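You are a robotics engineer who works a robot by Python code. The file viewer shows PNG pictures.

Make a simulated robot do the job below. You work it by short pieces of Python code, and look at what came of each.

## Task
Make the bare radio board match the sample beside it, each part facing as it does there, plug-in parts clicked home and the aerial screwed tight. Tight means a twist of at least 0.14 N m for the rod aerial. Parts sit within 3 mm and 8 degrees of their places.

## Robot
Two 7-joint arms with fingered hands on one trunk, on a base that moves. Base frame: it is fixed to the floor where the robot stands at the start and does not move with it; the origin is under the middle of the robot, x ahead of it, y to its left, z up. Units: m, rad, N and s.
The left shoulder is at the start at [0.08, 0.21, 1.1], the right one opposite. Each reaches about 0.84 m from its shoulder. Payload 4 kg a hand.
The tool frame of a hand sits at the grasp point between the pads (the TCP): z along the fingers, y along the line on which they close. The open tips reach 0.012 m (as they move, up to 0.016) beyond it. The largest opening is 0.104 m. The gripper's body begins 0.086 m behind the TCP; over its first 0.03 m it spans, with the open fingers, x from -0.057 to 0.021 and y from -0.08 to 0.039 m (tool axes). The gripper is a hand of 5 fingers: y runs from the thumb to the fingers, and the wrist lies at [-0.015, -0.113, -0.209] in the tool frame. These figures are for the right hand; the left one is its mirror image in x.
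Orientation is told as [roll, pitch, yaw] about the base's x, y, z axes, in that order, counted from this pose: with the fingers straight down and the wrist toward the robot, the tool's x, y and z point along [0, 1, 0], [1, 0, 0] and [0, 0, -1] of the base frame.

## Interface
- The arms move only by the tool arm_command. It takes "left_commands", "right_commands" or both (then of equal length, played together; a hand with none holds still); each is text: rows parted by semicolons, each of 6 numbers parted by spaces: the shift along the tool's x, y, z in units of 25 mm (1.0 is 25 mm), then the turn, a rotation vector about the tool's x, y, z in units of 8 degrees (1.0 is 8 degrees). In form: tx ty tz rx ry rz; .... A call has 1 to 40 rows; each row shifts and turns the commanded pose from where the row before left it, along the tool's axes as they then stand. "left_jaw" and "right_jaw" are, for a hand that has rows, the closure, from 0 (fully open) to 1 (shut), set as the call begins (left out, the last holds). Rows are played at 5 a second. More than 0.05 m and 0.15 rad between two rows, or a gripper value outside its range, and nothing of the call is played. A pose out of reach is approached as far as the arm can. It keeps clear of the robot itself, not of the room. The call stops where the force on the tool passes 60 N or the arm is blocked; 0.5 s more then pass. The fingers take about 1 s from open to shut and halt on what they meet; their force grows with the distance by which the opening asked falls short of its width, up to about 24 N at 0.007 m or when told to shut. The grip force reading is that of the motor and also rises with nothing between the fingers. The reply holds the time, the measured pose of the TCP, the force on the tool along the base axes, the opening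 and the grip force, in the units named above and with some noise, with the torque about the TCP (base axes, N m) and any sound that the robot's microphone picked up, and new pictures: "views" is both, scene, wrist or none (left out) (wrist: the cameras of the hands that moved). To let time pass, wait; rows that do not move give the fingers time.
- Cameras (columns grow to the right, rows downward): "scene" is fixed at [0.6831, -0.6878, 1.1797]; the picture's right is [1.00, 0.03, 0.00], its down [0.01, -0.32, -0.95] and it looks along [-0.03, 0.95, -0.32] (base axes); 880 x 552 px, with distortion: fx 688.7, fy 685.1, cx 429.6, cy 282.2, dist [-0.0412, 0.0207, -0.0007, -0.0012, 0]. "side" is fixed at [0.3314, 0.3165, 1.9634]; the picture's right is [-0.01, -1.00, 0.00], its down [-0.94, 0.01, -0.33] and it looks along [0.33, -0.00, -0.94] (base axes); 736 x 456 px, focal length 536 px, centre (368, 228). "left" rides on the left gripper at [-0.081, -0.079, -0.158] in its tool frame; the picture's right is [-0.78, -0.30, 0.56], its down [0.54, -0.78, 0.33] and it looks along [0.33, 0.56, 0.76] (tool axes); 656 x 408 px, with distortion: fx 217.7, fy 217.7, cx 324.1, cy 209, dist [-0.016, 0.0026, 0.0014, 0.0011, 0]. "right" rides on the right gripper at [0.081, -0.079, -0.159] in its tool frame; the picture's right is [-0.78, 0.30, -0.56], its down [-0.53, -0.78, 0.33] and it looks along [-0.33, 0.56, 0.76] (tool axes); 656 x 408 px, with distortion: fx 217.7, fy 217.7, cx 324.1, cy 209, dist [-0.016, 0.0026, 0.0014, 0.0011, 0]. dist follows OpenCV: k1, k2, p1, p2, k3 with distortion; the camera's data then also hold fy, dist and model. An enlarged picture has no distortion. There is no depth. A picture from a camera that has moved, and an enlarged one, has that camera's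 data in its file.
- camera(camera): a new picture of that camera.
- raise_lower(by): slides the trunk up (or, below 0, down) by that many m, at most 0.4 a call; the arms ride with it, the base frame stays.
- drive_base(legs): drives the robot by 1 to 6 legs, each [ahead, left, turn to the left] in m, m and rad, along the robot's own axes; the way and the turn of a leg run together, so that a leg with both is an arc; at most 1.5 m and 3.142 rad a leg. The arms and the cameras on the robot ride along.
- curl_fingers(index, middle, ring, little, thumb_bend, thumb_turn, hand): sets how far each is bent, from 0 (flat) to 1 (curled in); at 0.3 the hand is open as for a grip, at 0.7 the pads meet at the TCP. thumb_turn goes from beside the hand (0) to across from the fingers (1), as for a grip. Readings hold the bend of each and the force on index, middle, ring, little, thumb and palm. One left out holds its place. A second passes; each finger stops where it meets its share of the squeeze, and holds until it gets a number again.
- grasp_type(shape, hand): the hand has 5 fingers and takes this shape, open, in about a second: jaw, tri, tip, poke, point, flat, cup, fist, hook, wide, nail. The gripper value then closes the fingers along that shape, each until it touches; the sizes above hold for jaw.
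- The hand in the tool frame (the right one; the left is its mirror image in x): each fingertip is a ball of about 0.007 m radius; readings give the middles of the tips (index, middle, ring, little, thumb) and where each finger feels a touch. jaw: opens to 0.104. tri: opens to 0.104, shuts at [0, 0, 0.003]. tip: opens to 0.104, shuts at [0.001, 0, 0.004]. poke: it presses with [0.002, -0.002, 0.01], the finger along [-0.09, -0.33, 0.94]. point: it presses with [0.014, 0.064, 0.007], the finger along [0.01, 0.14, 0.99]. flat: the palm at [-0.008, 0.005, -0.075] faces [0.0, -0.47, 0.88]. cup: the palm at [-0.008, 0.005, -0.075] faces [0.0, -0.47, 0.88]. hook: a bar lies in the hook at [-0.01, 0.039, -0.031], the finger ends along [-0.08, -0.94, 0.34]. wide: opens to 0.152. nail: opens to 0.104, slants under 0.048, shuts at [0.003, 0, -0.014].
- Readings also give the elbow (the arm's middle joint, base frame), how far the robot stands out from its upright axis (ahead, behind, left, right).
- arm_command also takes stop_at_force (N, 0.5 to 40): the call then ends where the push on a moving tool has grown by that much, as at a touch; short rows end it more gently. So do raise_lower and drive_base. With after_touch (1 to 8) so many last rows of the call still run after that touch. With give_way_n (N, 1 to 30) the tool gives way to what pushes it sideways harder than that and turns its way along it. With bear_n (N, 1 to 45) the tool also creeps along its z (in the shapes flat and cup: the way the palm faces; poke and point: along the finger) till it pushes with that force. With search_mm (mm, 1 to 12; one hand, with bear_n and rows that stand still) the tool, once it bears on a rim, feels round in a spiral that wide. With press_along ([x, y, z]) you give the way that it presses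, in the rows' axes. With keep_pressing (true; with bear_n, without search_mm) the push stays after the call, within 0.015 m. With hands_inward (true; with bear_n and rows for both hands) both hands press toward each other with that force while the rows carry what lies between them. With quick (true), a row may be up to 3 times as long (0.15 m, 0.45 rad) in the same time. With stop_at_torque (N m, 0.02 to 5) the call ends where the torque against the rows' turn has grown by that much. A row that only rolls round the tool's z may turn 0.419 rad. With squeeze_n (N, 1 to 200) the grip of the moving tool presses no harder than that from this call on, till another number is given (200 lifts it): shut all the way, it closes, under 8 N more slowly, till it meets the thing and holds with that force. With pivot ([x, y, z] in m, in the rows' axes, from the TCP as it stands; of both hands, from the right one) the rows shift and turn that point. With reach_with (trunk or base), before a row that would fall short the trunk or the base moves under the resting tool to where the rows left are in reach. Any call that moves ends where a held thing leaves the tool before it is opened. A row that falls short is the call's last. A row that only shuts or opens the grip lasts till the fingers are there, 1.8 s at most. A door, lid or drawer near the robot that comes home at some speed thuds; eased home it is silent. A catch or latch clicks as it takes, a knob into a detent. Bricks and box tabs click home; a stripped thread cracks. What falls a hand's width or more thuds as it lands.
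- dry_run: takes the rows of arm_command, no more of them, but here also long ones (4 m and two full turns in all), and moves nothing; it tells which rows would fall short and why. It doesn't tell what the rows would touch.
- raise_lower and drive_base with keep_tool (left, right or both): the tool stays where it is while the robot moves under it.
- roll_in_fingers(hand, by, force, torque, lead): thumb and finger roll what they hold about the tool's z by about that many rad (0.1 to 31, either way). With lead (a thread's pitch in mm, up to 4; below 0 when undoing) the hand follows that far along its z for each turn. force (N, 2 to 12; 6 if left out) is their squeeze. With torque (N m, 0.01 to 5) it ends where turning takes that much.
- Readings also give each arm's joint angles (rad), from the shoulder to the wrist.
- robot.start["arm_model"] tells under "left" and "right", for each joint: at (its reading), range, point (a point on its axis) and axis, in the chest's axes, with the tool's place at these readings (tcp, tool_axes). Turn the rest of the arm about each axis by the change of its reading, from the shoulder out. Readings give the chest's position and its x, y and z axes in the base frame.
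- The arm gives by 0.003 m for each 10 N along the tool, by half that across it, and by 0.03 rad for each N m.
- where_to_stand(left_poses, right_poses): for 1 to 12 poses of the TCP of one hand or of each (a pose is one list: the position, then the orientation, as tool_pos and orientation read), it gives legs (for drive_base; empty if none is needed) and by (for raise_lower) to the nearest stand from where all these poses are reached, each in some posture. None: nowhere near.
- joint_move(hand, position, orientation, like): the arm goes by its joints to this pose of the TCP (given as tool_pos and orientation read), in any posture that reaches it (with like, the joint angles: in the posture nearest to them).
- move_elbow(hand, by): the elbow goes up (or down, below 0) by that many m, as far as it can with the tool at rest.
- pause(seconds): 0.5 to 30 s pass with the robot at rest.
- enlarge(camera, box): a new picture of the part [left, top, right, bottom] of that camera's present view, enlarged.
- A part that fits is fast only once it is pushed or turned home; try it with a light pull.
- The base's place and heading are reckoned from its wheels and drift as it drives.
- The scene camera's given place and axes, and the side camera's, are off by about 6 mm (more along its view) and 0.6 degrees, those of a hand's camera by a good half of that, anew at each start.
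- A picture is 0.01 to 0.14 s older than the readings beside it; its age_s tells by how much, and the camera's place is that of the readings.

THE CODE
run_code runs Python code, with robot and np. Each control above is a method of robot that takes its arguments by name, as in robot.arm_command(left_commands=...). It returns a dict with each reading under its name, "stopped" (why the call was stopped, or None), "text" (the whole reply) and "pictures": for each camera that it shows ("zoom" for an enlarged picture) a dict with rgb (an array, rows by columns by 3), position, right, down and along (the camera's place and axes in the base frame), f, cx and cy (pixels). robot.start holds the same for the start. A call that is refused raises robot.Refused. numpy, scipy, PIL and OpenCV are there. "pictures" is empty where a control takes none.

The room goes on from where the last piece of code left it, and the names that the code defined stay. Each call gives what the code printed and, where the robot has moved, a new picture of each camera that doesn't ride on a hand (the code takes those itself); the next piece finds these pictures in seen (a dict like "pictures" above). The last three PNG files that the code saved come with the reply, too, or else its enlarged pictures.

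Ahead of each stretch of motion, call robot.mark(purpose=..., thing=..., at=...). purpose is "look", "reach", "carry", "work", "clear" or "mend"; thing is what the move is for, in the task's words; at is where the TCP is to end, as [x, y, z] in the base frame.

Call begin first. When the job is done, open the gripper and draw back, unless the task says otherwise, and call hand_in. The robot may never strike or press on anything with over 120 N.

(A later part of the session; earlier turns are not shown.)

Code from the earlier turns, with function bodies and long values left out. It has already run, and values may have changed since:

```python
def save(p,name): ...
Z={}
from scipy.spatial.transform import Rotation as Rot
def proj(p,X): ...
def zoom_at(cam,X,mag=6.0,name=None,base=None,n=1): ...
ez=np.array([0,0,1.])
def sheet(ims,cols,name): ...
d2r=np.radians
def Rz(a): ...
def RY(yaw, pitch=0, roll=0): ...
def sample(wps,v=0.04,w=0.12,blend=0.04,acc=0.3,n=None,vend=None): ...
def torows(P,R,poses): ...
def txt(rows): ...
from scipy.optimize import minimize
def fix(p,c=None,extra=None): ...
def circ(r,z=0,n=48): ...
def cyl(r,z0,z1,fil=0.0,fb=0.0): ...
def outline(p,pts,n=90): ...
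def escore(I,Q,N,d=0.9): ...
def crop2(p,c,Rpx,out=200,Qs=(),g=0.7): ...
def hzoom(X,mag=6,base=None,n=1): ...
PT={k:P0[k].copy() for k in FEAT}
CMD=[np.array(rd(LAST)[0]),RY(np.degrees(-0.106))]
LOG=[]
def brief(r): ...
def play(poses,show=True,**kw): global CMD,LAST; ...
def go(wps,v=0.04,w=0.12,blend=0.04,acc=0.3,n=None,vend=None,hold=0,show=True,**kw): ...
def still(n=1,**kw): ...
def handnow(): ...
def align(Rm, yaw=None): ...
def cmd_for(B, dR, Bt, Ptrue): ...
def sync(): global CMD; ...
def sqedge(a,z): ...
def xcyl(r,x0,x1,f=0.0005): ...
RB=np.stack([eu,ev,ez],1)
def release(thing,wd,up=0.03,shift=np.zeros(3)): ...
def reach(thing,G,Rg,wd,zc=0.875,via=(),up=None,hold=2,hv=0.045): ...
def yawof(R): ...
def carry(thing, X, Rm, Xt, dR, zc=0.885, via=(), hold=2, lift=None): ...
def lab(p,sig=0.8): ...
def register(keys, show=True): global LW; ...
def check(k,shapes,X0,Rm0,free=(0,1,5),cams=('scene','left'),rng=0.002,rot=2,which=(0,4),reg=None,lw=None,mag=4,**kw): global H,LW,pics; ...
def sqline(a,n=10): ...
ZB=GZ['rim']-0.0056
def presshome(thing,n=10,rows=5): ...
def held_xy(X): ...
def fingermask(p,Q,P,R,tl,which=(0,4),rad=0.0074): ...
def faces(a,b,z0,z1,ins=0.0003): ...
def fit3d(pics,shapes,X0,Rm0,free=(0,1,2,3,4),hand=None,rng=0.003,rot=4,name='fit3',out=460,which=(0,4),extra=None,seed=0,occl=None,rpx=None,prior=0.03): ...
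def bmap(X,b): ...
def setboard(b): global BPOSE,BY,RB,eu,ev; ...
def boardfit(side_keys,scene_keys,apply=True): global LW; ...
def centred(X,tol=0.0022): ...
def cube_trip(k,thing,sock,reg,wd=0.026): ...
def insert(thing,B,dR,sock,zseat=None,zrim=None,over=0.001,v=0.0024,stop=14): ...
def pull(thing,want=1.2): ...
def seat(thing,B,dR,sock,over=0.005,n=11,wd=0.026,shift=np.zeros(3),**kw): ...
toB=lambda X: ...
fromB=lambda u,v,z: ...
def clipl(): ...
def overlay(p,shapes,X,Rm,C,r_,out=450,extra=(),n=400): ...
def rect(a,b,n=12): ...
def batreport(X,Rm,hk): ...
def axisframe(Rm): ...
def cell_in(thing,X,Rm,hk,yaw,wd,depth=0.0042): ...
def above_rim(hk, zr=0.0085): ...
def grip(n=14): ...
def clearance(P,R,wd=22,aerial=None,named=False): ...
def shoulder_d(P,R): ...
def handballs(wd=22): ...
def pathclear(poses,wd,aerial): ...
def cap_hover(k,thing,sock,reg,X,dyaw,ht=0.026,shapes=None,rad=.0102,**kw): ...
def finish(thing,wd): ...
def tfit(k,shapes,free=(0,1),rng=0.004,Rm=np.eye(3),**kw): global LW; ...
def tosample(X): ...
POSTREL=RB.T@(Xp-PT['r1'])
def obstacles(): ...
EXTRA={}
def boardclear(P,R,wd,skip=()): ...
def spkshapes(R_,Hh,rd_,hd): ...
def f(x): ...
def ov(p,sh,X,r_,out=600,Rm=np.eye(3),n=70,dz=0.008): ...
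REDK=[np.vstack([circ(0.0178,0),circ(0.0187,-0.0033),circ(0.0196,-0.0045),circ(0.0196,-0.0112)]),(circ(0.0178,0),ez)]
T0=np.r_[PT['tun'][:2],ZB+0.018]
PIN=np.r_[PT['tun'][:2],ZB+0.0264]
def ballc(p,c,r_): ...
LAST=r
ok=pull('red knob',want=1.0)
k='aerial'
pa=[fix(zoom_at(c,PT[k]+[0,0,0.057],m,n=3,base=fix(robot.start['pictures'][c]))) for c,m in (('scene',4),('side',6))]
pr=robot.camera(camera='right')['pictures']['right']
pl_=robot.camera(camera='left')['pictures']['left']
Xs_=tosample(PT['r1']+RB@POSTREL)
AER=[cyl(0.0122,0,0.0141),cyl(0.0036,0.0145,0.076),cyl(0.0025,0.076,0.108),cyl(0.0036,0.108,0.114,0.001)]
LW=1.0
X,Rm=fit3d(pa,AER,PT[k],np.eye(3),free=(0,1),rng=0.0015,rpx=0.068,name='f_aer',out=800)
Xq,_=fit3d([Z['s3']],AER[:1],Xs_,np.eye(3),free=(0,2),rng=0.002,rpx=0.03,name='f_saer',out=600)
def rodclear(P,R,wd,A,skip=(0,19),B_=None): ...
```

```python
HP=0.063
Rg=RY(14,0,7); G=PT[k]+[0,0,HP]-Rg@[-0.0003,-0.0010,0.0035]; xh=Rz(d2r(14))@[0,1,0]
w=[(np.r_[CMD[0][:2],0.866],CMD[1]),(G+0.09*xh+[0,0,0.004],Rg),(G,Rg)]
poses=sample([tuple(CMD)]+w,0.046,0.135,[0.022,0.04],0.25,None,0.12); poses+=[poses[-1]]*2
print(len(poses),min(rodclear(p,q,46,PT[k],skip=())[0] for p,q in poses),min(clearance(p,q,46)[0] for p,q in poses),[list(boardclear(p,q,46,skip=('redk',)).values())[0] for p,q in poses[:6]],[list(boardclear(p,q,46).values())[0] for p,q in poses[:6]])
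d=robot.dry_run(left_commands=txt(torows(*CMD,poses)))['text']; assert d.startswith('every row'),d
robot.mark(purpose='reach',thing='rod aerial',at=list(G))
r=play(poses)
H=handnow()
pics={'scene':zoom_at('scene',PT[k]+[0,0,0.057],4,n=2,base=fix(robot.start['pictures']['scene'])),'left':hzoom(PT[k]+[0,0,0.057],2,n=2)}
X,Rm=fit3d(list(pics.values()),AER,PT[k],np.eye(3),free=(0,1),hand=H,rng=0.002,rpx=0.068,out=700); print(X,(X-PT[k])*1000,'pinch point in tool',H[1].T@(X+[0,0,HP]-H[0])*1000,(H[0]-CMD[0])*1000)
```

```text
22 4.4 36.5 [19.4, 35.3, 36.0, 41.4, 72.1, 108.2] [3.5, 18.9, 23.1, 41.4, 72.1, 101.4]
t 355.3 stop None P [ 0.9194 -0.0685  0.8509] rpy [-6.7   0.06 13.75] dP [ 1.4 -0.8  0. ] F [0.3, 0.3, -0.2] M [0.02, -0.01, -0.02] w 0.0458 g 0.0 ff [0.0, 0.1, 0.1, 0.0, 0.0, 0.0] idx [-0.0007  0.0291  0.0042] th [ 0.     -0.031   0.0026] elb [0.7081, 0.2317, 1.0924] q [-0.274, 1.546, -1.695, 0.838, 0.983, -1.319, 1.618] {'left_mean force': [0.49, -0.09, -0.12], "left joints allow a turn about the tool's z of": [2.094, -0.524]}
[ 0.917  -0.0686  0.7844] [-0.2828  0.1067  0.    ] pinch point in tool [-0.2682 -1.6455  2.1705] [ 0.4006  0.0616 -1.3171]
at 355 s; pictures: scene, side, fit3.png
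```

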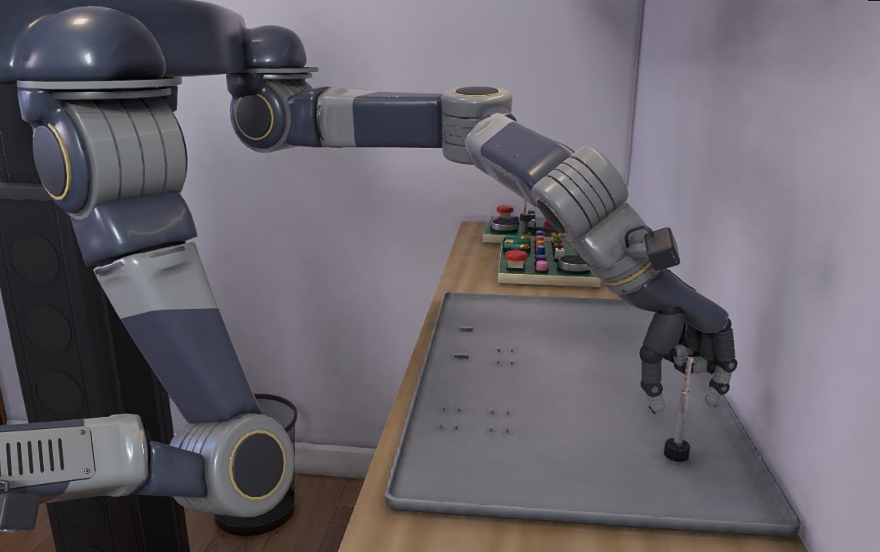

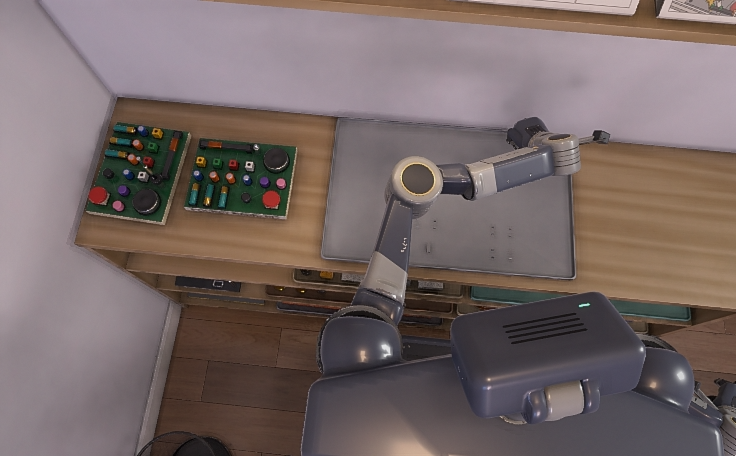

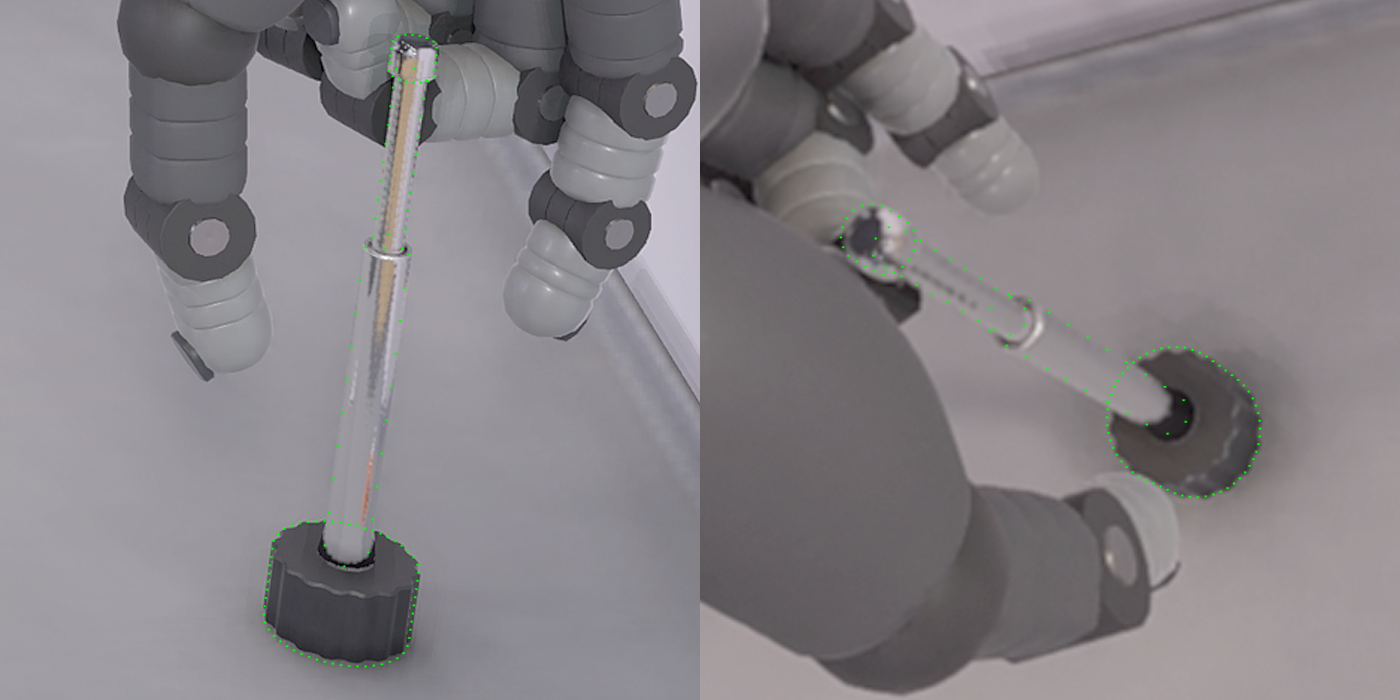

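```python
post0=PT['r1']+RB@POSTREL
pp=[zoom_at(c,post0,6,n=3,base=fix(robot.start['pictures'][c])) for c in ('side',)]
POSTS=[cyl(0.007,-0.028,0,0.0008),cyl(0.003,0,0.010,0.0008),(circ(0.007),ez)]
Xp,_=fit3d(pp,POSTS,post0,np.eye(3),free=(0,1),rng=0.0015,rpx=0.03,name='post'); print('post',Xp,(Xp-post0)*1000)
Z['board_before_aerial']=zoom_at('side',[0.875,0.615,0.80],6,n=3)
r=still(4,left_jaw=1.0,squeeze_n=6)
for i in range(3):
    if r['left_finger forces'][4]>3.5: break
    r=still(2)
def aerfit(X0,Rm0,free=(0,1,2,3,4),rng=0.002,rot=2,extra=None,reg=None,name='fit3',smag=None):
    global H,pics,LW
    H=handnow(); C=X0+0.057*Rm0[:,2]
    pics={'scene':zoom_at('scene',C,smag or (4 if X0[1]<0.2 else 6),n=3,base=fix(robot.start['pictures']['scene'])),'left':hzoom(C-[0,0,0.01],2,n=2)}
    LW=1.0; X,Rm=fit3d(list(pics.values()),AER,X0,Rm0,free=free,hand=H,rng=rng,rot=rot,rpx=0.07,out=700,extra=extra,name=name)
    print('aerial',X,'d',np.round((X-X0)*1000,1),'tilt',np.round(np.degrees(Rm[:2,2]),2),'pinch pt in tool',np.round(H[1].T@(X+HP*Rm[:,2]-H[0])*1000,1),'hand-cmd',np.round((H[0]-CMD[0])*1000,1)); return X,Rm
X,Rm=aerfit(PT[k],np.eye(3))
```

```text
post [0.9361 0.5712 0.8302] [-0.1597 -0.1504  0.    ]
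t 358.1 stop None P [ 0.9193 -0.0686  0.851 ] rpy [-6.82 -0.06 13.64] dP [ 1.3 -0.9  0.1] F [-0.3, 0.3, -1.0] M [0.02, 0.01, 0.0] w 0.0001 g 6.2 ff [7.3, 0.0, 0.1, 0.1, 7.4, 0.0] idx [-0.0021  0.0018  0.0046] th [-0.0006 -0.0154  0.0033] elb [0.7081, 0.2317, 1.0924] q [-0.274, 1.546, -1.695, 0.838, 0.983, -1.319, 1.618] {'left_mean force': [0.06, 0.06, 0.1], 'left_touch': [[-0.001, -0.0021, 0.0035], None, None, None, [0.0002, -0.0101, 0.002]], "left joints allow a turn about the tool's z of": [2.094, -0.524]}
aerial [ 0.9151 -0.069   0.7848] d [-2.2 -0.3  0.4] tilt [-2.56 -1.36] pinch pt in tool [-0.9 -6.5  2. ] hand-cmd [ 0.3 -0.1 -1.2]
at 358 s; pictures: scene, side, post.png, fit3.png
```

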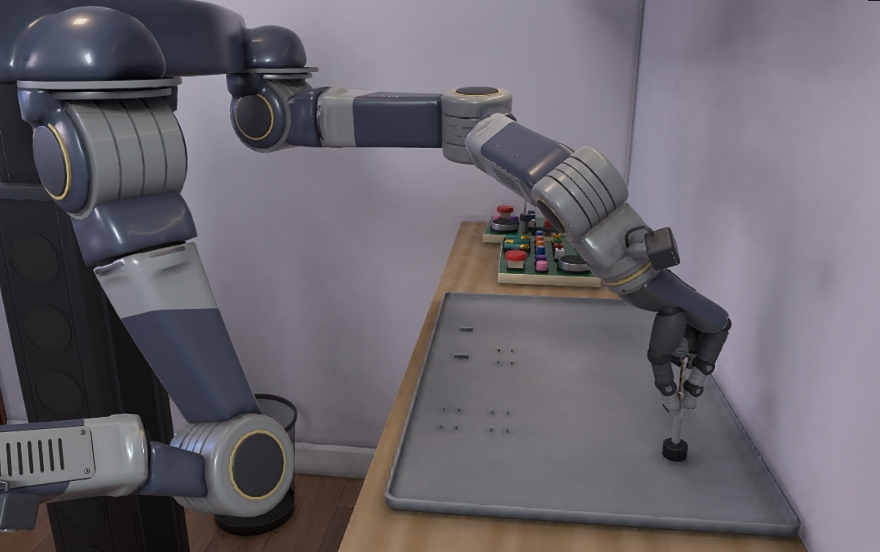

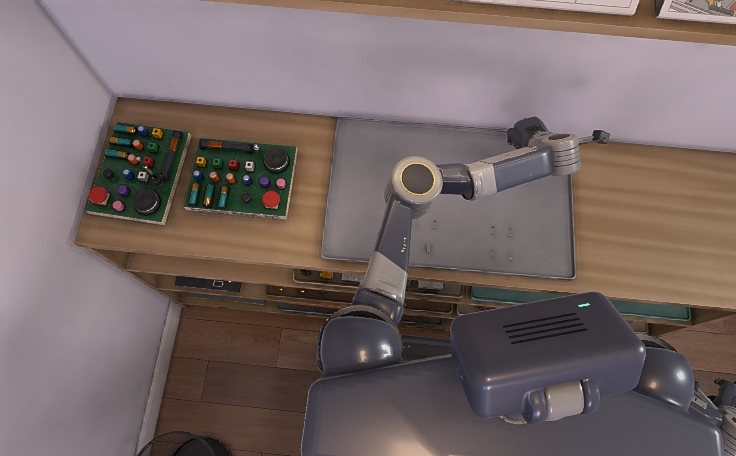

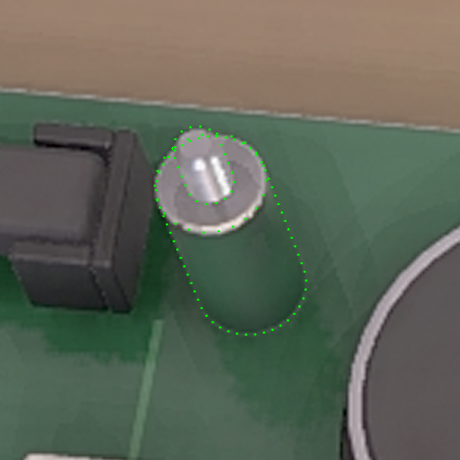

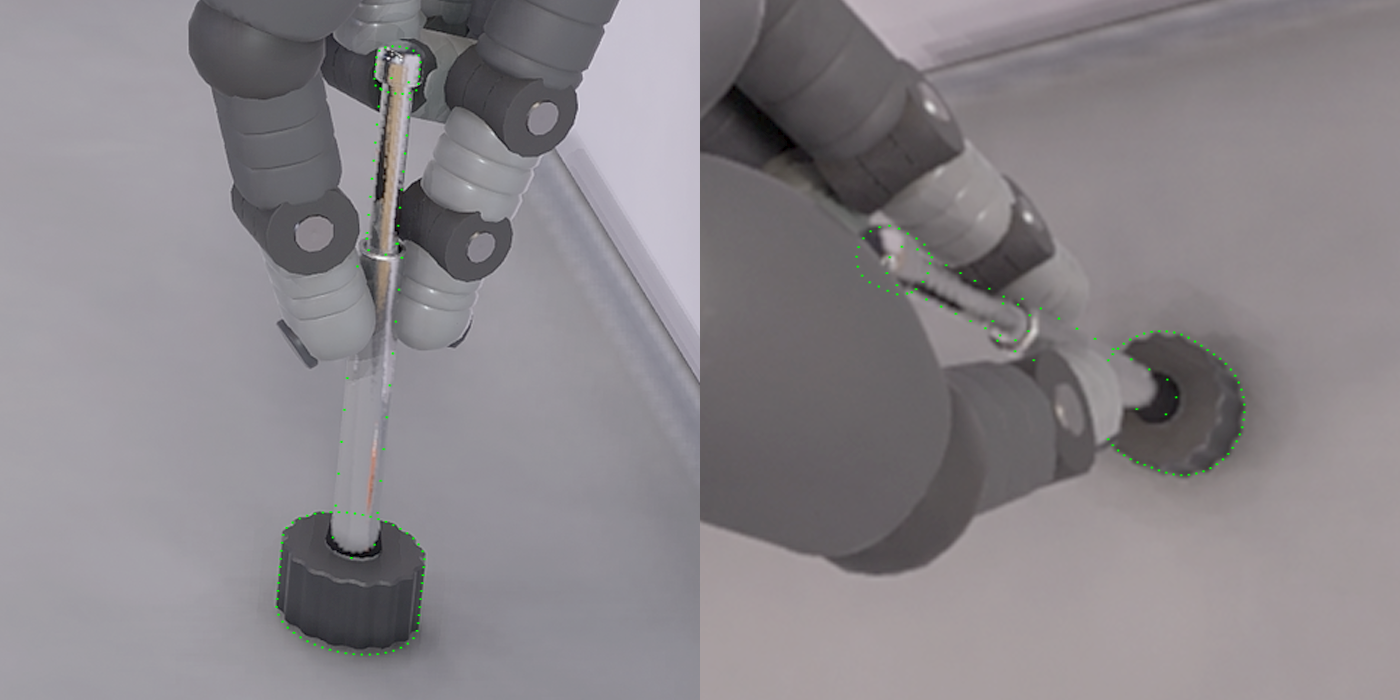

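```python
POST=np.r_[(Xp[:2]+post0[:2])/2,post0[2]]; STUD=POST+[0,0,0.010]
dR=Rz(d2r(41))@align(Rm)
T,Rt=cmd_for(X,dR,STUD+[0,0,0.007],CMD[0]); T=T-[0.0003,0,-0.0006]
robot.mark(purpose='carry',thing='rod aerial',at=list(T))
w=[(np.r_[CMD[0][:2],0.895],CMD[1]),(np.r_[T[:2]+[-0.012,-0.10],0.928],Rt),(T+[0,0,0.012],Rt),(T,Rt)]
poses=sample([tuple(CMD)]+w,0.040,0.12,[0.03,0.06,0.01],0.16,None,0.12); poses+=[poses[-1]]*2
print(len(poses),min(clearance(p,q,10)[0] for p,q in poses))
d=robot.dry_run(left_commands=txt(torows(*CMD,poses)))['text']; assert d.startswith('every row'),d
r=play(poses)
if not r['stopped']:
    X,Rm=aerfit(STUD+[0,0,0.007],np.eye(3),rng=0.004,rot=4,extra=[circ(0.003)+STUD,circ(0.007)+POST]); print('bottom-stud',(X-STUD)*1000)
```

```text
26 44.8
t 364.1 stop None P [0.9386 0.5788 0.9121] rpy [-7.62  3.09 54.95] dP [ 0.1  1.5 -1.5] F [0.7, 0.4, -0.3] M [0.05, 0.01, -0.02] w 0.0 g 5.6 ff [6.0, 0.1, 0.0, 0.0, 5.9, 0.0] idx [-0.0012  0.005   0.0049] th [ 0.0002 -0.0128  0.0033] elb [0.5531, 0.5945, 1.1273] q [1.173, 1.669, -1.599, 1.262, 1.155, -1.243, 1.286] {'left_mean force': [-0.33, 0.0, 0.0], 'left_touch': [[0.0, 0.0017, 0.0038], None, None, None, [0.0004, -0.007, 0.0029]], "left joints allow a turn about the tool's z of": [2.094, -1.396]}
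aerial [0.9347 0.5751 0.8472] d [-1.5  3.8  0. ] tilt [2.72 2.75] pinch pt in tool [ 1.8 -1.6  1.9] hand-cmd [ 1.4  1.3 -1.5]
bottom-stud [-1.4583  3.7723  7.0267]
at 364 s; pictures: scene, side, fit3.png
```

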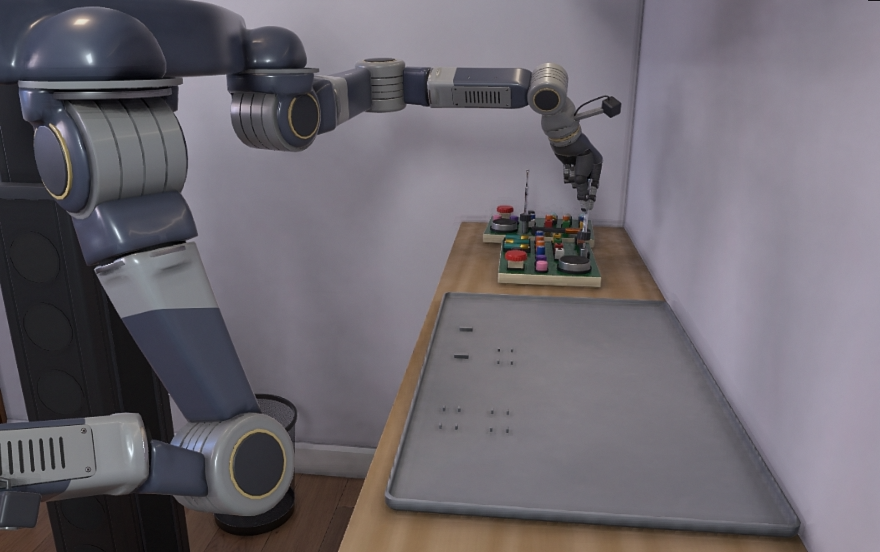

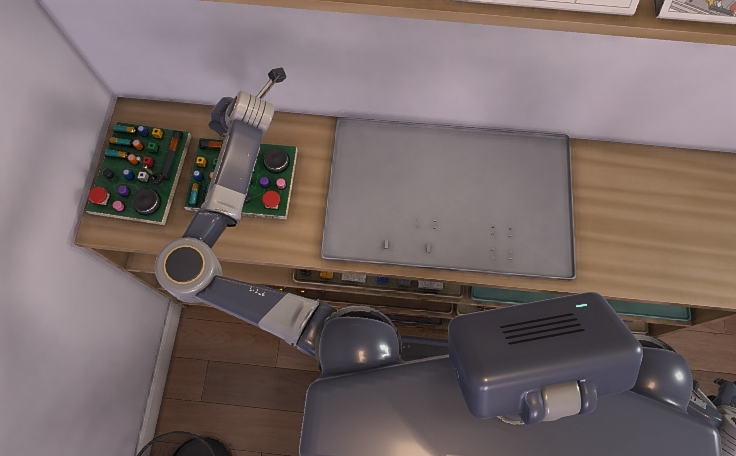

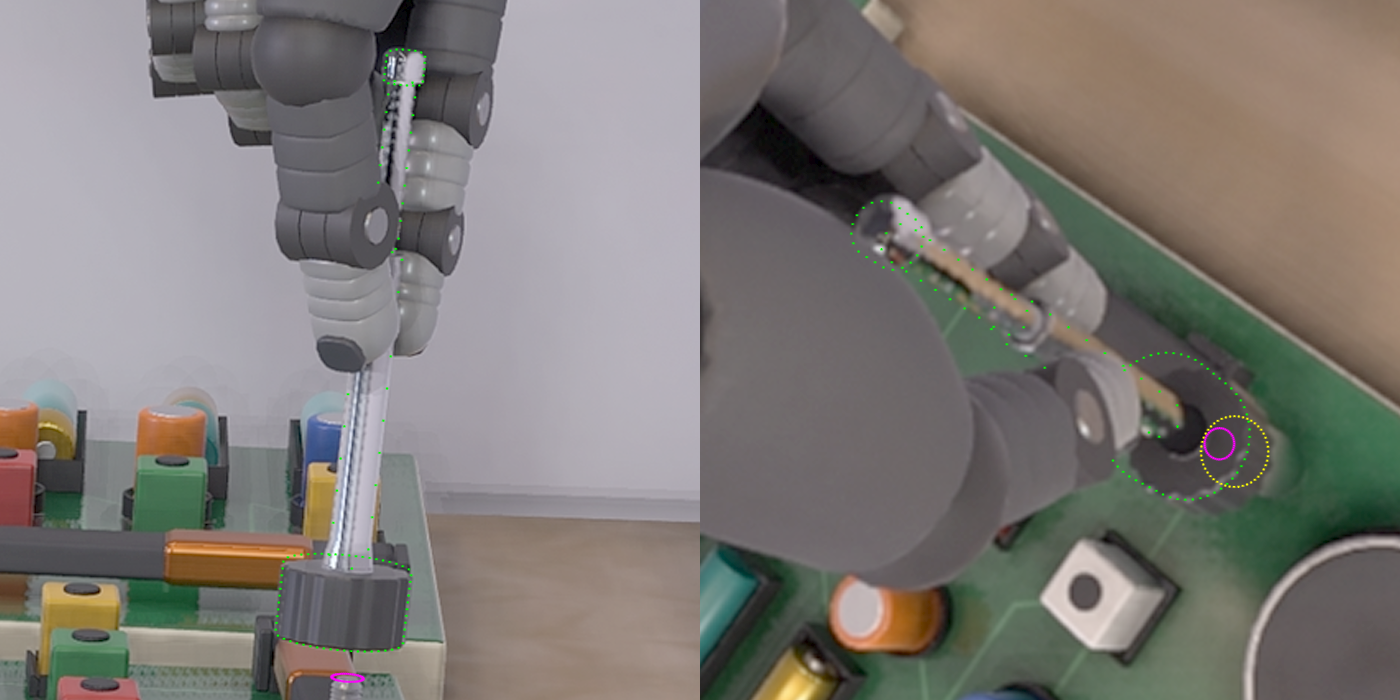

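```python
def knurlfaces():
    return [AER[0],(circ(0.0118,0.0141),ez),(circ(0.0046,0.0145),ez)]+AER[1:]
def aerfit2(pics,pin,tilt0=(0,0),h0=None,trng=8,name='fit3',extra=None,out=700,seed=0,shapes=None):
    # pin: the pinch point (base frame); unknowns: tilt x,y (deg), height of pinch on the rod, small shifts of the pinch
    h0=h0 or HP; pl=[p if p.get('fixed') else fix(p) for p in pics]; shp=shapes or [s[0] if isinstance(s,tuple) else s for s in knurlfaces()]
    def pose(x):
        a=np.r_[np.tan(d2r(x[:2])),1]; a/=np.linalg.norm(a); Rm=align_to(a); return pin+np.r_[x[3:5]*1e-3,0]-(h0+x[2]*1e-3)*a,Rm
    def edges(x):
        X,Rm=pose(x); o=[]
        for p in pl:
            QN=[outline(p,s@Rm.T+X,n=100 if j==0 else 40) for j,s in enumerate(shp)]; o.append((np.vstack([a for a,b in QN]),np.vstack([b for a,b in QN])))
        return o
    x=np.r_[tilt0,0,0,0.]; rs=np.random.RandomState(seed); sc=np.array([trng,trng,2,0.7,0.7])
    for mm,nr in ((0.0006,500),(0.0003,0),(0.00018,0)):
        ms=[fingermask(p,Q,*H,which=(0,4)) for p,(Q,N) in zip(pl,edges(x))]; ks=[max(0.9,round(mm*p['f']/np.linalg.norm(pin-p['position']),1)) for p in pl]; Is=[lab(p,max(0.8,round(q*0.9,1))) for p,q in zip(pl,ks)]
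        f=lambda x:-sum(escore(I,Q[m],N[m],q)*m.mean() for I,q,(Q,N),m in zip(Is,ks,edges(x),ms))+0.01*np.sum((x[3:]/0.7)**2)
        st=[x]
        if nr:
            c=[x+sc*rs.uniform(-1,1,5) for i in range(nr)]; v=[f(y) for y in c]; st+=[c[i] for i in np.argsort(v)[:8]]
        x=min((minimize(f,s,method='Nelder-Mead',options=dict(initial_simplex=np.vstack([s,s+np.eye(5)*mm*1300]),xatol=0.03,fatol=1e-3,maxfev=400)) for s in st),key=lambda o:o.fun).x
    X,Rm=pose(x); E=edges(x)
    sheet([crop2(p,(Q.min(0)+Q.max(0))/2,0.07*p['f']/np.linalg.norm(X+0.05*ez-p['position']),out,[Q]+([np.repeat(proj(p,e),2,0) for e in extra] if extra else []),0.7) for p,(Q,N) in zip(pl,E)],len(pl),name)
    print('x',np.round(x,2),'bottom',X); return X,Rm
def align_to(a):
    c=np.cross(ez,a); s=np.linalg.norm(c); return Rot.from_rotvec(c/max(s,1e-9)*np.arcsin(s)).as_matrix()
def pinchpt():
    t=LAST['left_touch']; f=np.array(LAST['left_fingertips']); m=((np.array(t[0])+np.array(t[4]))/2+(f[0]+f[4])/2+[0,0.0006,0])/2
    return H[0]+H[1]@m
LW=1.0; pin=pinchpt()
X,Rm=aerfit2(list(pics.values()),pin,(3,4),extra=[circ(0.003)+STUD,circ(0.007)+POST,circ(0.026)+np.r_[PT['spkS'][:2],ZB+0.02],circ(0.004)+np.r_[PT['sq4'][:2],ZB+0.0222]]); print('bottom-stud',(X-STUD)*1000)
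```

```text
x [ 3.53  5.53 -1.74 -1.22  0.61] bottom [0.9337 0.5704 0.8477]
bottom-stud [-2.524  -0.9472  7.5622]
at 364 s; pictures: fit3.png
```

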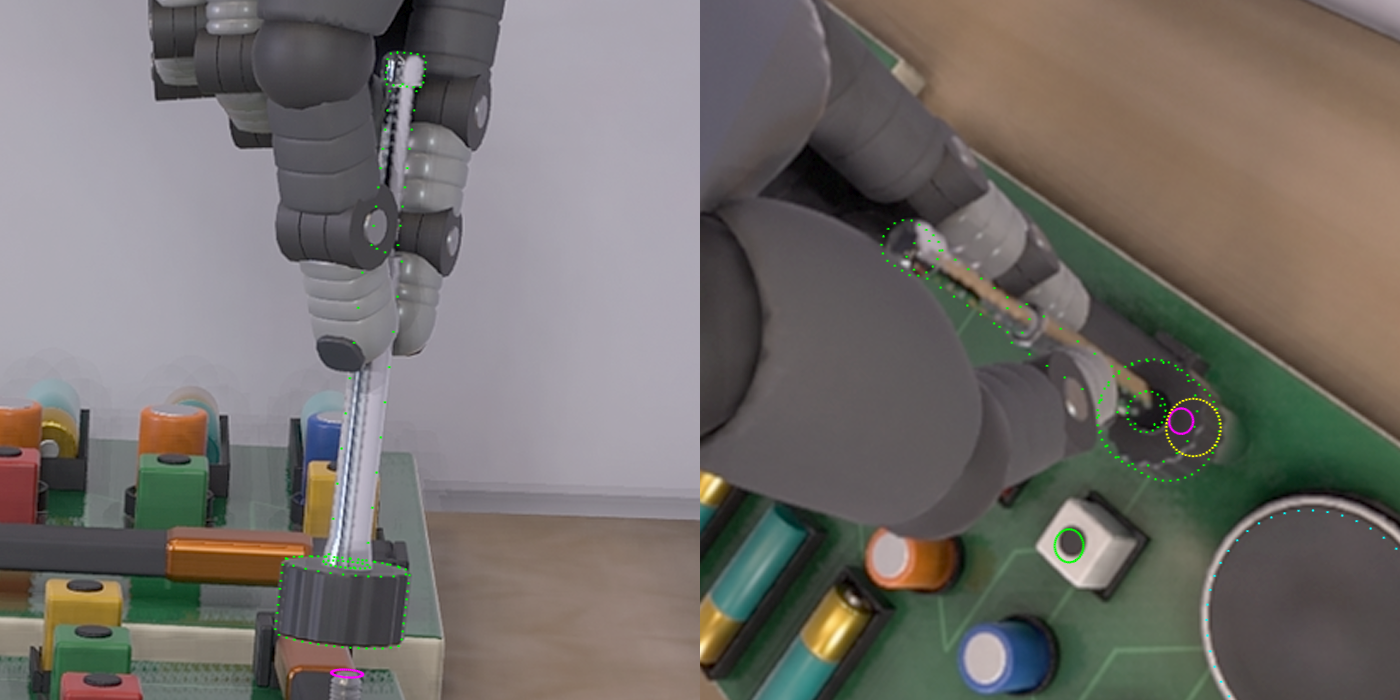

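```python
Xc=X+[0.0004,-0.0007,0]
a=Rm[:,2]; ax=np.cross(a,ez); dR=Rot.from_rotvec(ax/np.linalg.norm(ax)*d2r(7.0)).as_matrix()
pin=Xc+0.0613*a; tp=STUD+[0,0,0.0613+0.003]
T,Rt=cmd_for(pin,dR,tp,H[0])
robot.mark(purpose='carry',thing='rod aerial',at=list(T))
r=go([(T,Rt)],v=0.004,w=0.04,acc=0.6,hold=1)
def aerlook(C):
    global H,pics
    H=handnow()
    pics={'scene':zoom_at('scene',C+[0,0,0.052],6,n=3,base=fix(robot.start['pictures']['scene'])),'left':hzoom(C+[0,0,0.04],2.4,n=3)}
EX=lambda:[circ(0.003)+STUD,circ(0.007)+POST,circ(0.026)+np.r_[PT['spkS'][:2],ZB+0.02],circ(0.004)+np.r_[PT['sq4'][:2],ZB+0.0222]]
aerlook(STUD); HP=0.0613
X,Rm=aerfit2(list(pics.values()),pinchpt(),(0,0),trng=4,extra=EX()); print('bottom-stud',(X-STUD)*1000,(H[0]-CMD[0])*1000)
```

```text
t 365.2 stop None P [0.9373 0.5735 0.9111] rpy [-7.39 -4.24 54.72] dP [0.7 0.8 1.3] F [-0.1, -0.1, 0.8] M [0.02, -0.02, 0.01] w 0.0 g 5.9 ff [5.9, 0.1, 0.1, 0.0, 6.0, 0.0] idx [-0.0012  0.005   0.0049] th [ 0.0002 -0.0128  0.0033] elb [0.5461, 0.6007, 1.1301] q [1.194, 1.677, -1.66, 1.391, 1.005, -1.208, 1.443] {'left_touch': [[-0.0007, 0.0012, 0.0032], None, None, None, [-0.0003, -0.0065, 0.0028]], "left joints allow a turn about the tool's z of": [2.269, -1.571]}
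x [-0.55 -0.45  0.81 -1.    0.53] bottom [0.9369 0.572  0.8436]
bottom-stud [0.6622 0.7043 3.4366] [ 1.4076  1.0679 -0.4643]
at 365 s; pictures: scene, side, fit3.png
```

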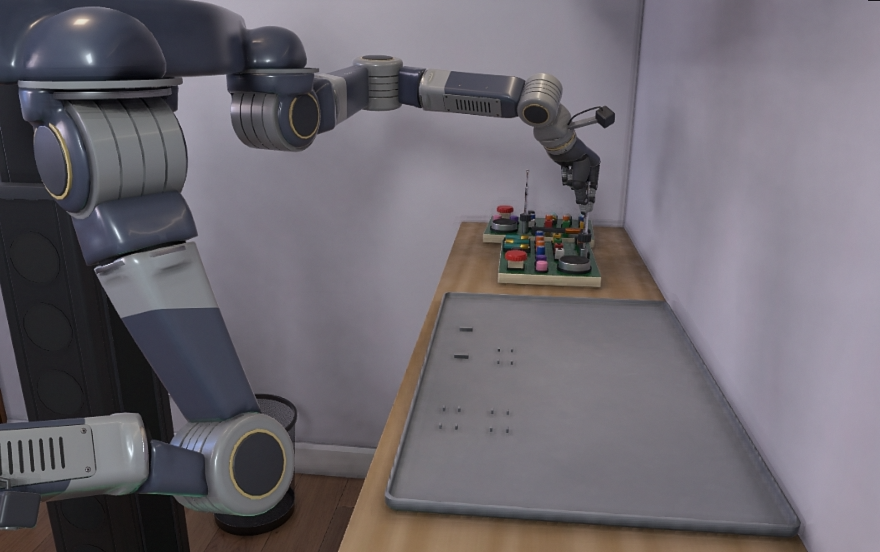

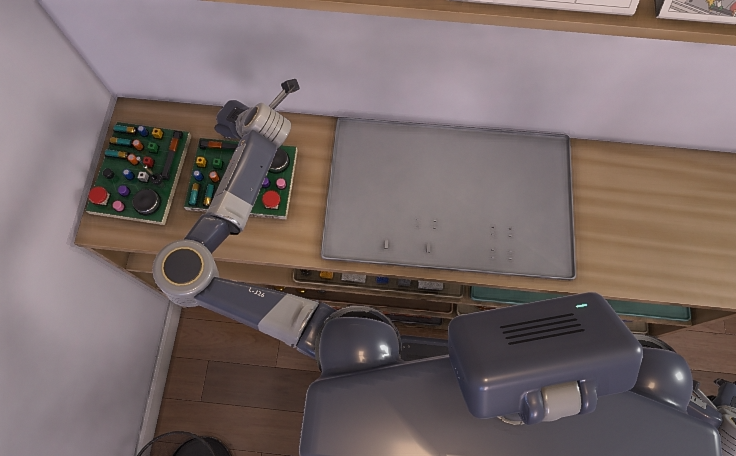

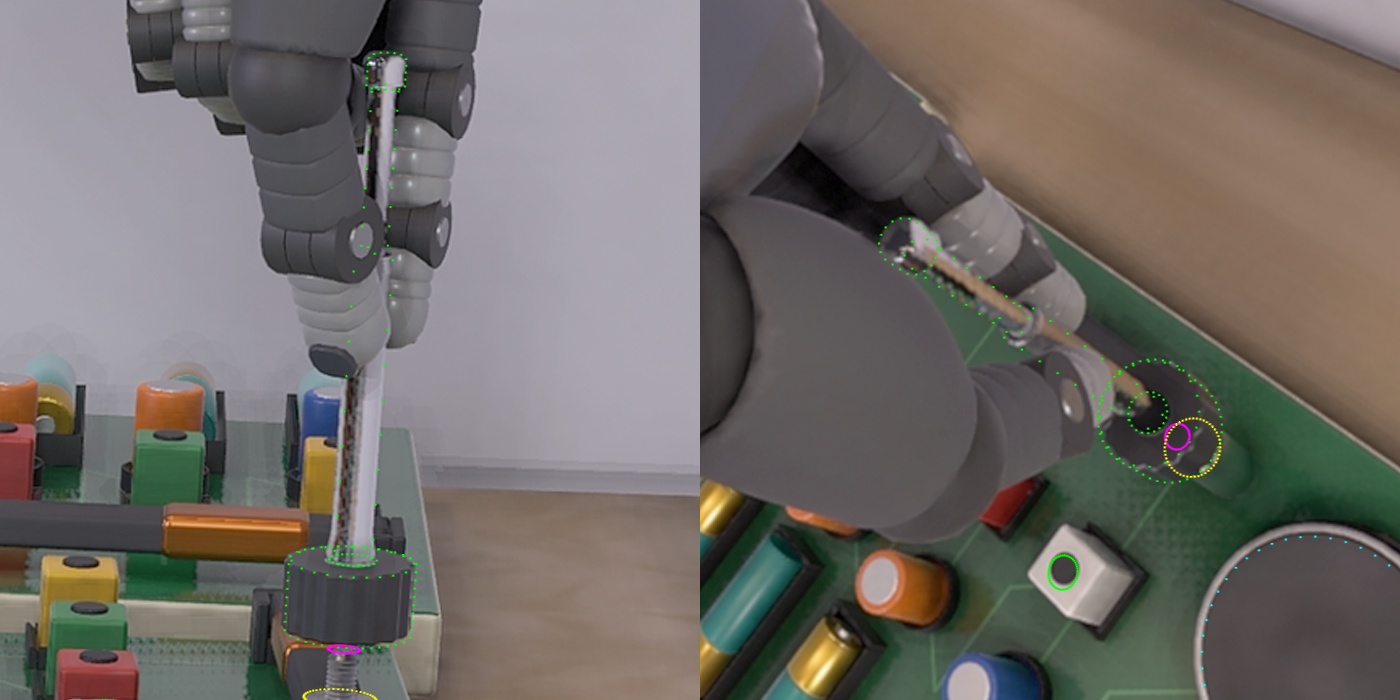

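```python
P1=CMD[0]+[-0.0009,-0.0005,-0.0012]; P2=P1+[0,0,-0.0125]
robot.mark(purpose='carry',thing='rod aerial',at=list(P2))
r=go([(P1,CMD[1]),(P2,CMD[1])],v=0.0015,blend=0.0005,acc=1,stop_at_force=2.2)
if r['stopped']: print(r['stopped'],sync())
aerlook(STUD-[0,0,0.006])
X,Rm=aerfit2(list(pics.values()),pinchpt(),(0,0),trng=3,extra=EX()); print('bottom-stud',(X-STUD)*1000,(H[0]-CMD[0])*1000)
```

```text
t 367.4 stop stopped in row 8 (left hand): the force on the tool changed by as much as was asked; the commanded pose now lies on the row's line, as far along as the tool got P [0.9372 0.5718 0.9004] rpy [-7.39 -4.07 54.72] dP [0. 0. 0.] F [1.0, 0.5, -1.3] M [0.0, -0.02, 0.0] w 0.0016 g 5.3 ff [6.2, 0.0, 0.0, 0.0, 5.1, 0.0] idx [-0.0009  0.0063  0.0056] th [-0.0008 -0.0116  0.002 ] elb [0.5477, 0.6, 1.1233] q [1.194, 1.656, -1.669, 1.393, 0.984, -1.199, 1.454] {'left_touch': [[0.0001, 0.0016, 0.0044], None, None, None, [0.0002, -0.0058, 0.0023]], "left joints allow a turn about the tool's z of": [2.269, -1.571], 'stopped in row 8 (left hand)': "the force on the tool changed by as much as was asked; the commanded pose now lies on the row's line, as far along as the tool got"}
stopped in row 8 (left hand): the force on the tool changed by as much as was asked; the commanded pose now lies on the row's line, as far along as the tool got (array([-0.97,  0.27,  0.92]), array([ 0.02, -0.05,  0.15]))
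x [-0.1  -0.36 -0.25 -0.68 -0.45] bottom [0.9365 0.5713 0.8338]
bottom-stud [ 0.2784 -0.0544 -6.3447] [ 1.2051  1.2093 -2.8176]
at 367 s; pictures: scene, side, fit3.png
```

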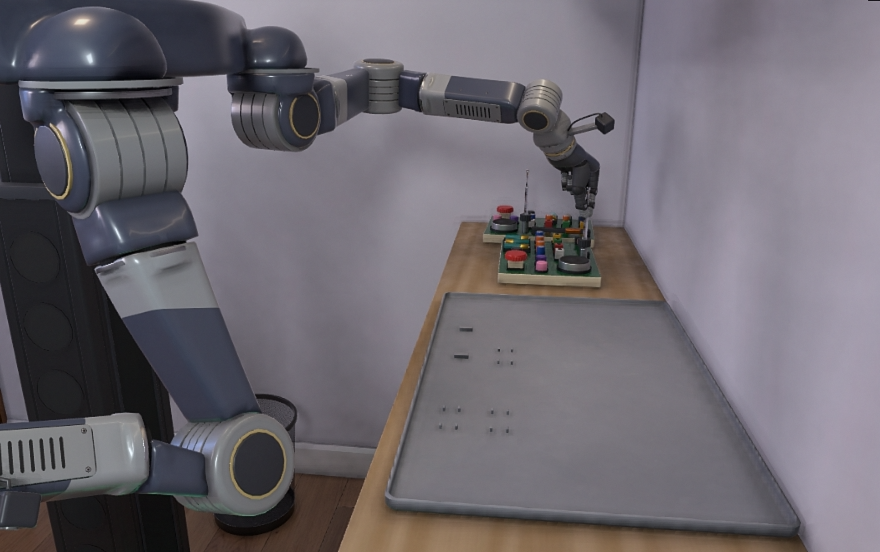

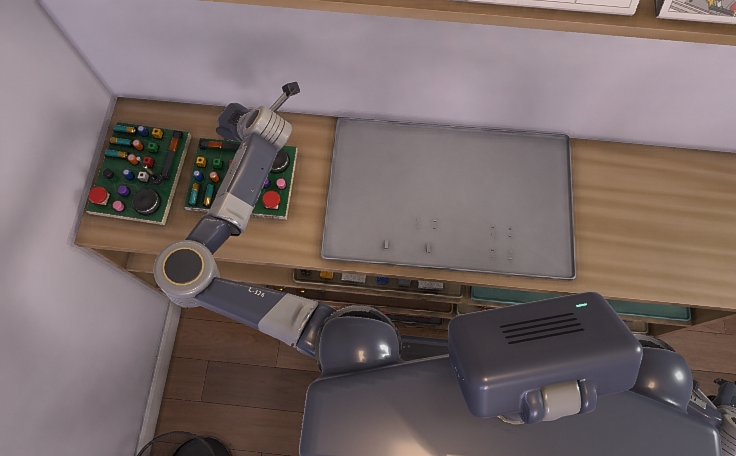

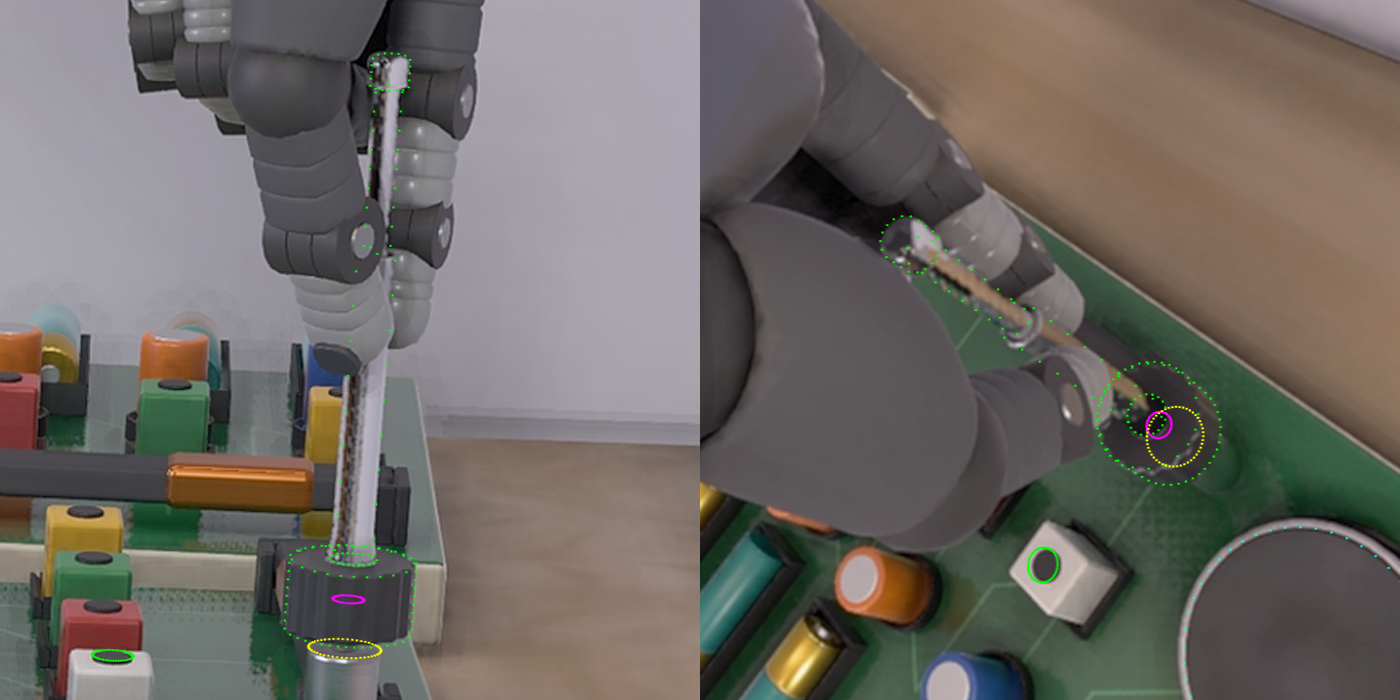

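```python
def knurl(name='kn'):
    # close look at the knurl's height in the fixed scene camera (xy held on the post)
    global LW
    p=fix(zoom_at('scene',POST+[0,0,0.012],6,n=4,base=fix(robot.start['pictures']['scene']))); LW=1.0
    Xk,_=fit3d([p],[AER[0]],POST+[0,0,0.002],np.eye(3),free=(0,2),rng=0.002,rpx=0.024,name=name,out=600,extra=[circ(0.007)+POST]); print('gap to post top (mm)',round((Xk[2]-POST[2])*1000,2),'dx',round((Xk[0]-POST[0])*1000,2)); return p
pk0=knurl('kn0')
robot.mark(purpose='work',thing='rod aerial',at=list(CMD[0]-[0,0,0.0012]))
r=robot.roll_in_fingers(hand='left',by=6.3,force=6,lead=1.2); LAST=r; brief(r); print({q:v for q,v in r.items() if q not in LOG[-1] }); print(sync())
pk1=knurl('kn1')
```

```text
gap to post top (mm) 4.1 dx -0.36
t 443.4 stop it turns too hard, or the strokes slip, at about 0.14 N m P [0.9301 0.5635 0.8697] rpy [ -5.5   -5.33 -45.26] dP [ -6.1  -8.6 -31.6] F [2.6, 2.4, 0.5] M [-0.08, 0.09, 0.01] w 0.0133 g 0.0 ff [0.0, 2.5, 0.1, 0.0, 0.0, 1.0] idx [-0.001   0.0126  0.0042] th [ 0.0001 -0.0136  0.0027] elb [0.6149, 0.5304, 0.981] q [0.909, 1.241, -0.405, 0.595, 1.138, -1.67, -1.213] {'left_mean force': [2.54, 2.55, 1.3], 'left_touch': [None, [0.0046, 0.0026, -0.0367], None, None, None], 'fingers rolled': 5.184, 'strokes': 8}
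{'left_mean force': [2.54, 2.55, 1.3], 'right_mean force': [-0.12, -0.03, -0.12], 'fingers rolled': 5.184, 'strokes': 8}
(array([ -6.51,  -9.85, -31.93]), array([   2.4 ,   -1.22, -100.08]))
gap to post top (mm) 2.42 dx -3.69
at 443 s; pictures: scene, side, kn0.png, kn1.png
```

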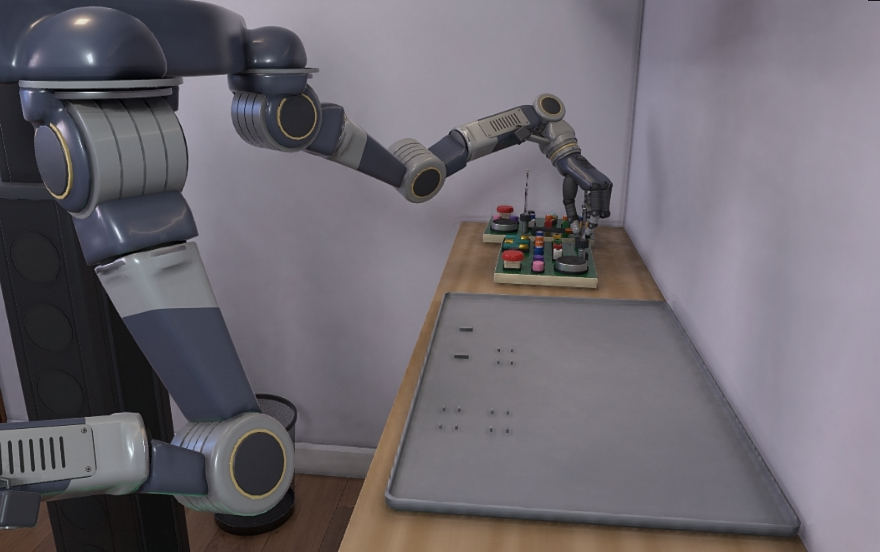

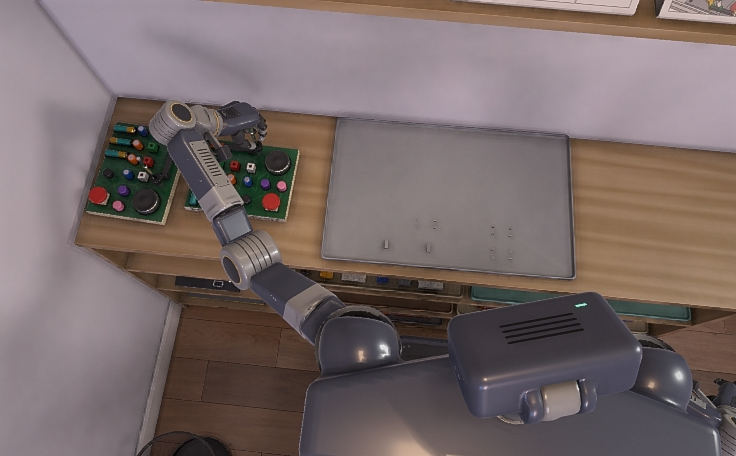

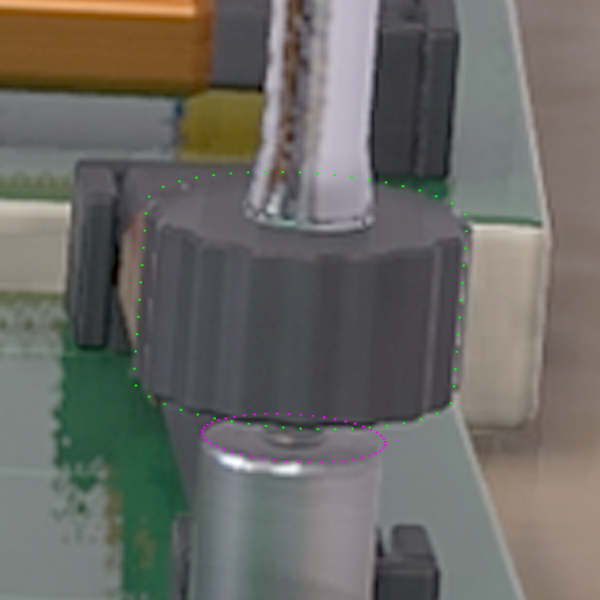

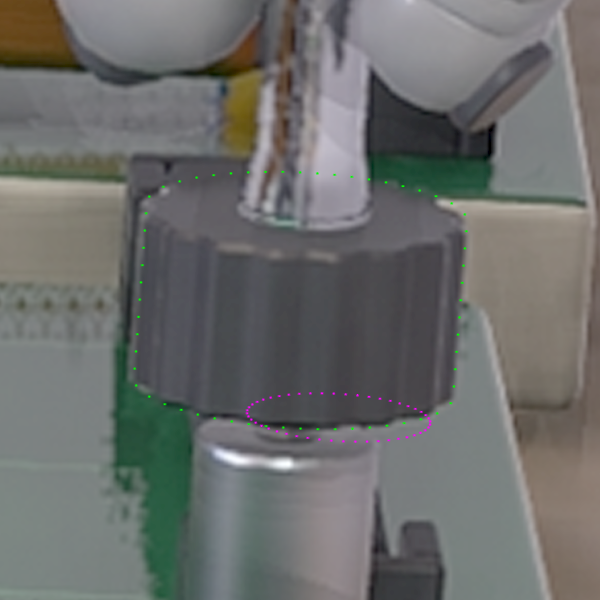

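```python
print(r['text'])
za=zoom_at('side',[0.875,0.615,0.80],5,n=3); zb=zoom_at('scene',[0.885,0.58,0.85],4.5,n=3)
L=robot.camera(camera='left')['pictures']['left']; zc_=hzoom(POST+[0,0,0.04],2,L,n=2)
save(za,'a.png'); save(zb,'b.png'); save(zc_,'c.png')
```

```text
clock: 443.4
left_tool_pos: [0.9301, 0.5635, 0.8697]
left_orientation: [-0.096, -0.093, -0.79]
left_wrist_force: [2.6, 2.4, 0.5]
left_mean force: [2.54, 2.55, 1.3]
left_moment: [-0.08, 0.09, 0.01]
left_width: 0.0133
left_grip_force: 0.0
left_shape: tip
left_bend: [0.65, 0.9, 0.95, 0.96, 0.65, 1.0]
left_finger forces: [0.0, 2.5, 0.1, 0.0, 0.0, 1.0]
left_fingertips: [[-0.001, 0.0126, 0.0042], [0.0104, -0.0011, -0.043], [0.0254, -0.0073, -0.0556], [0.0357, -0.0079, -0.0621], [0.0001, -0.0136, 0.0027]]
left_touch: [-, [0.0046, 0.0026, -0.0367], -, -, -]
left_joint angles: [0.909, 1.241, -0.405, 0.595, 1.138, -1.67, -1.213]
left_elbow: [0.6149, 0.5304, 0.981]
right_tool_pos: [0.3647, -0.4324, 0.7196]
right_orientation: [0.0, 0.005, -0.975]
right_wrist_force: [0.5, -1.0, 0.6]
right_mean force: [-0.12, -0.03, -0.12]
right_moment: [-0.03, 0.01, 0.02]
right_width: 0.1038
right_grip_force: 0.1
right_shape: jaw
right_bend: [0.3, 0.3, 0.3, 0.3, 0.3, 0.97]
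right_finger forces: [0.0, 0.0, 0.0, 0.1, 0.1, 0.0]
right_fingertips: [[0.0062, 0.0582, 0.003], [-0.0109, 0.0589, 0.004], [-0.0283, 0.0598, 0.0005], [-0.0429, 0.056, -0.0191], [0.0001, -0.0594, 0.0022]]
right_joint angles: [0.562, 0.358, 1.491, 1.887, 0.244, -1.676, -1.164]
right_elbow: [0.4771, -0.1416, 0.8147]
trunk travel left (down, up): [-0.472, 0.368]
robot x, y, heading: [0.321, 0.1238, -0.11]
stands out: [0.612, 0.27, 0.671, 0.631]
chest position: [0.3272, 0.1254, 1.097]
chest axes: [[0.9943, -0.1067, -0.002], [0.1067, 0.9943, -0.0009], [0.0021, 0.0007, 1.0]]
fingers rolled: 5.184
strokes: 8
stopped: it turns too hard, or the strokes slip, at about 0.14 N m
at 443 s; pictures: a.png, b.png, c.png
```

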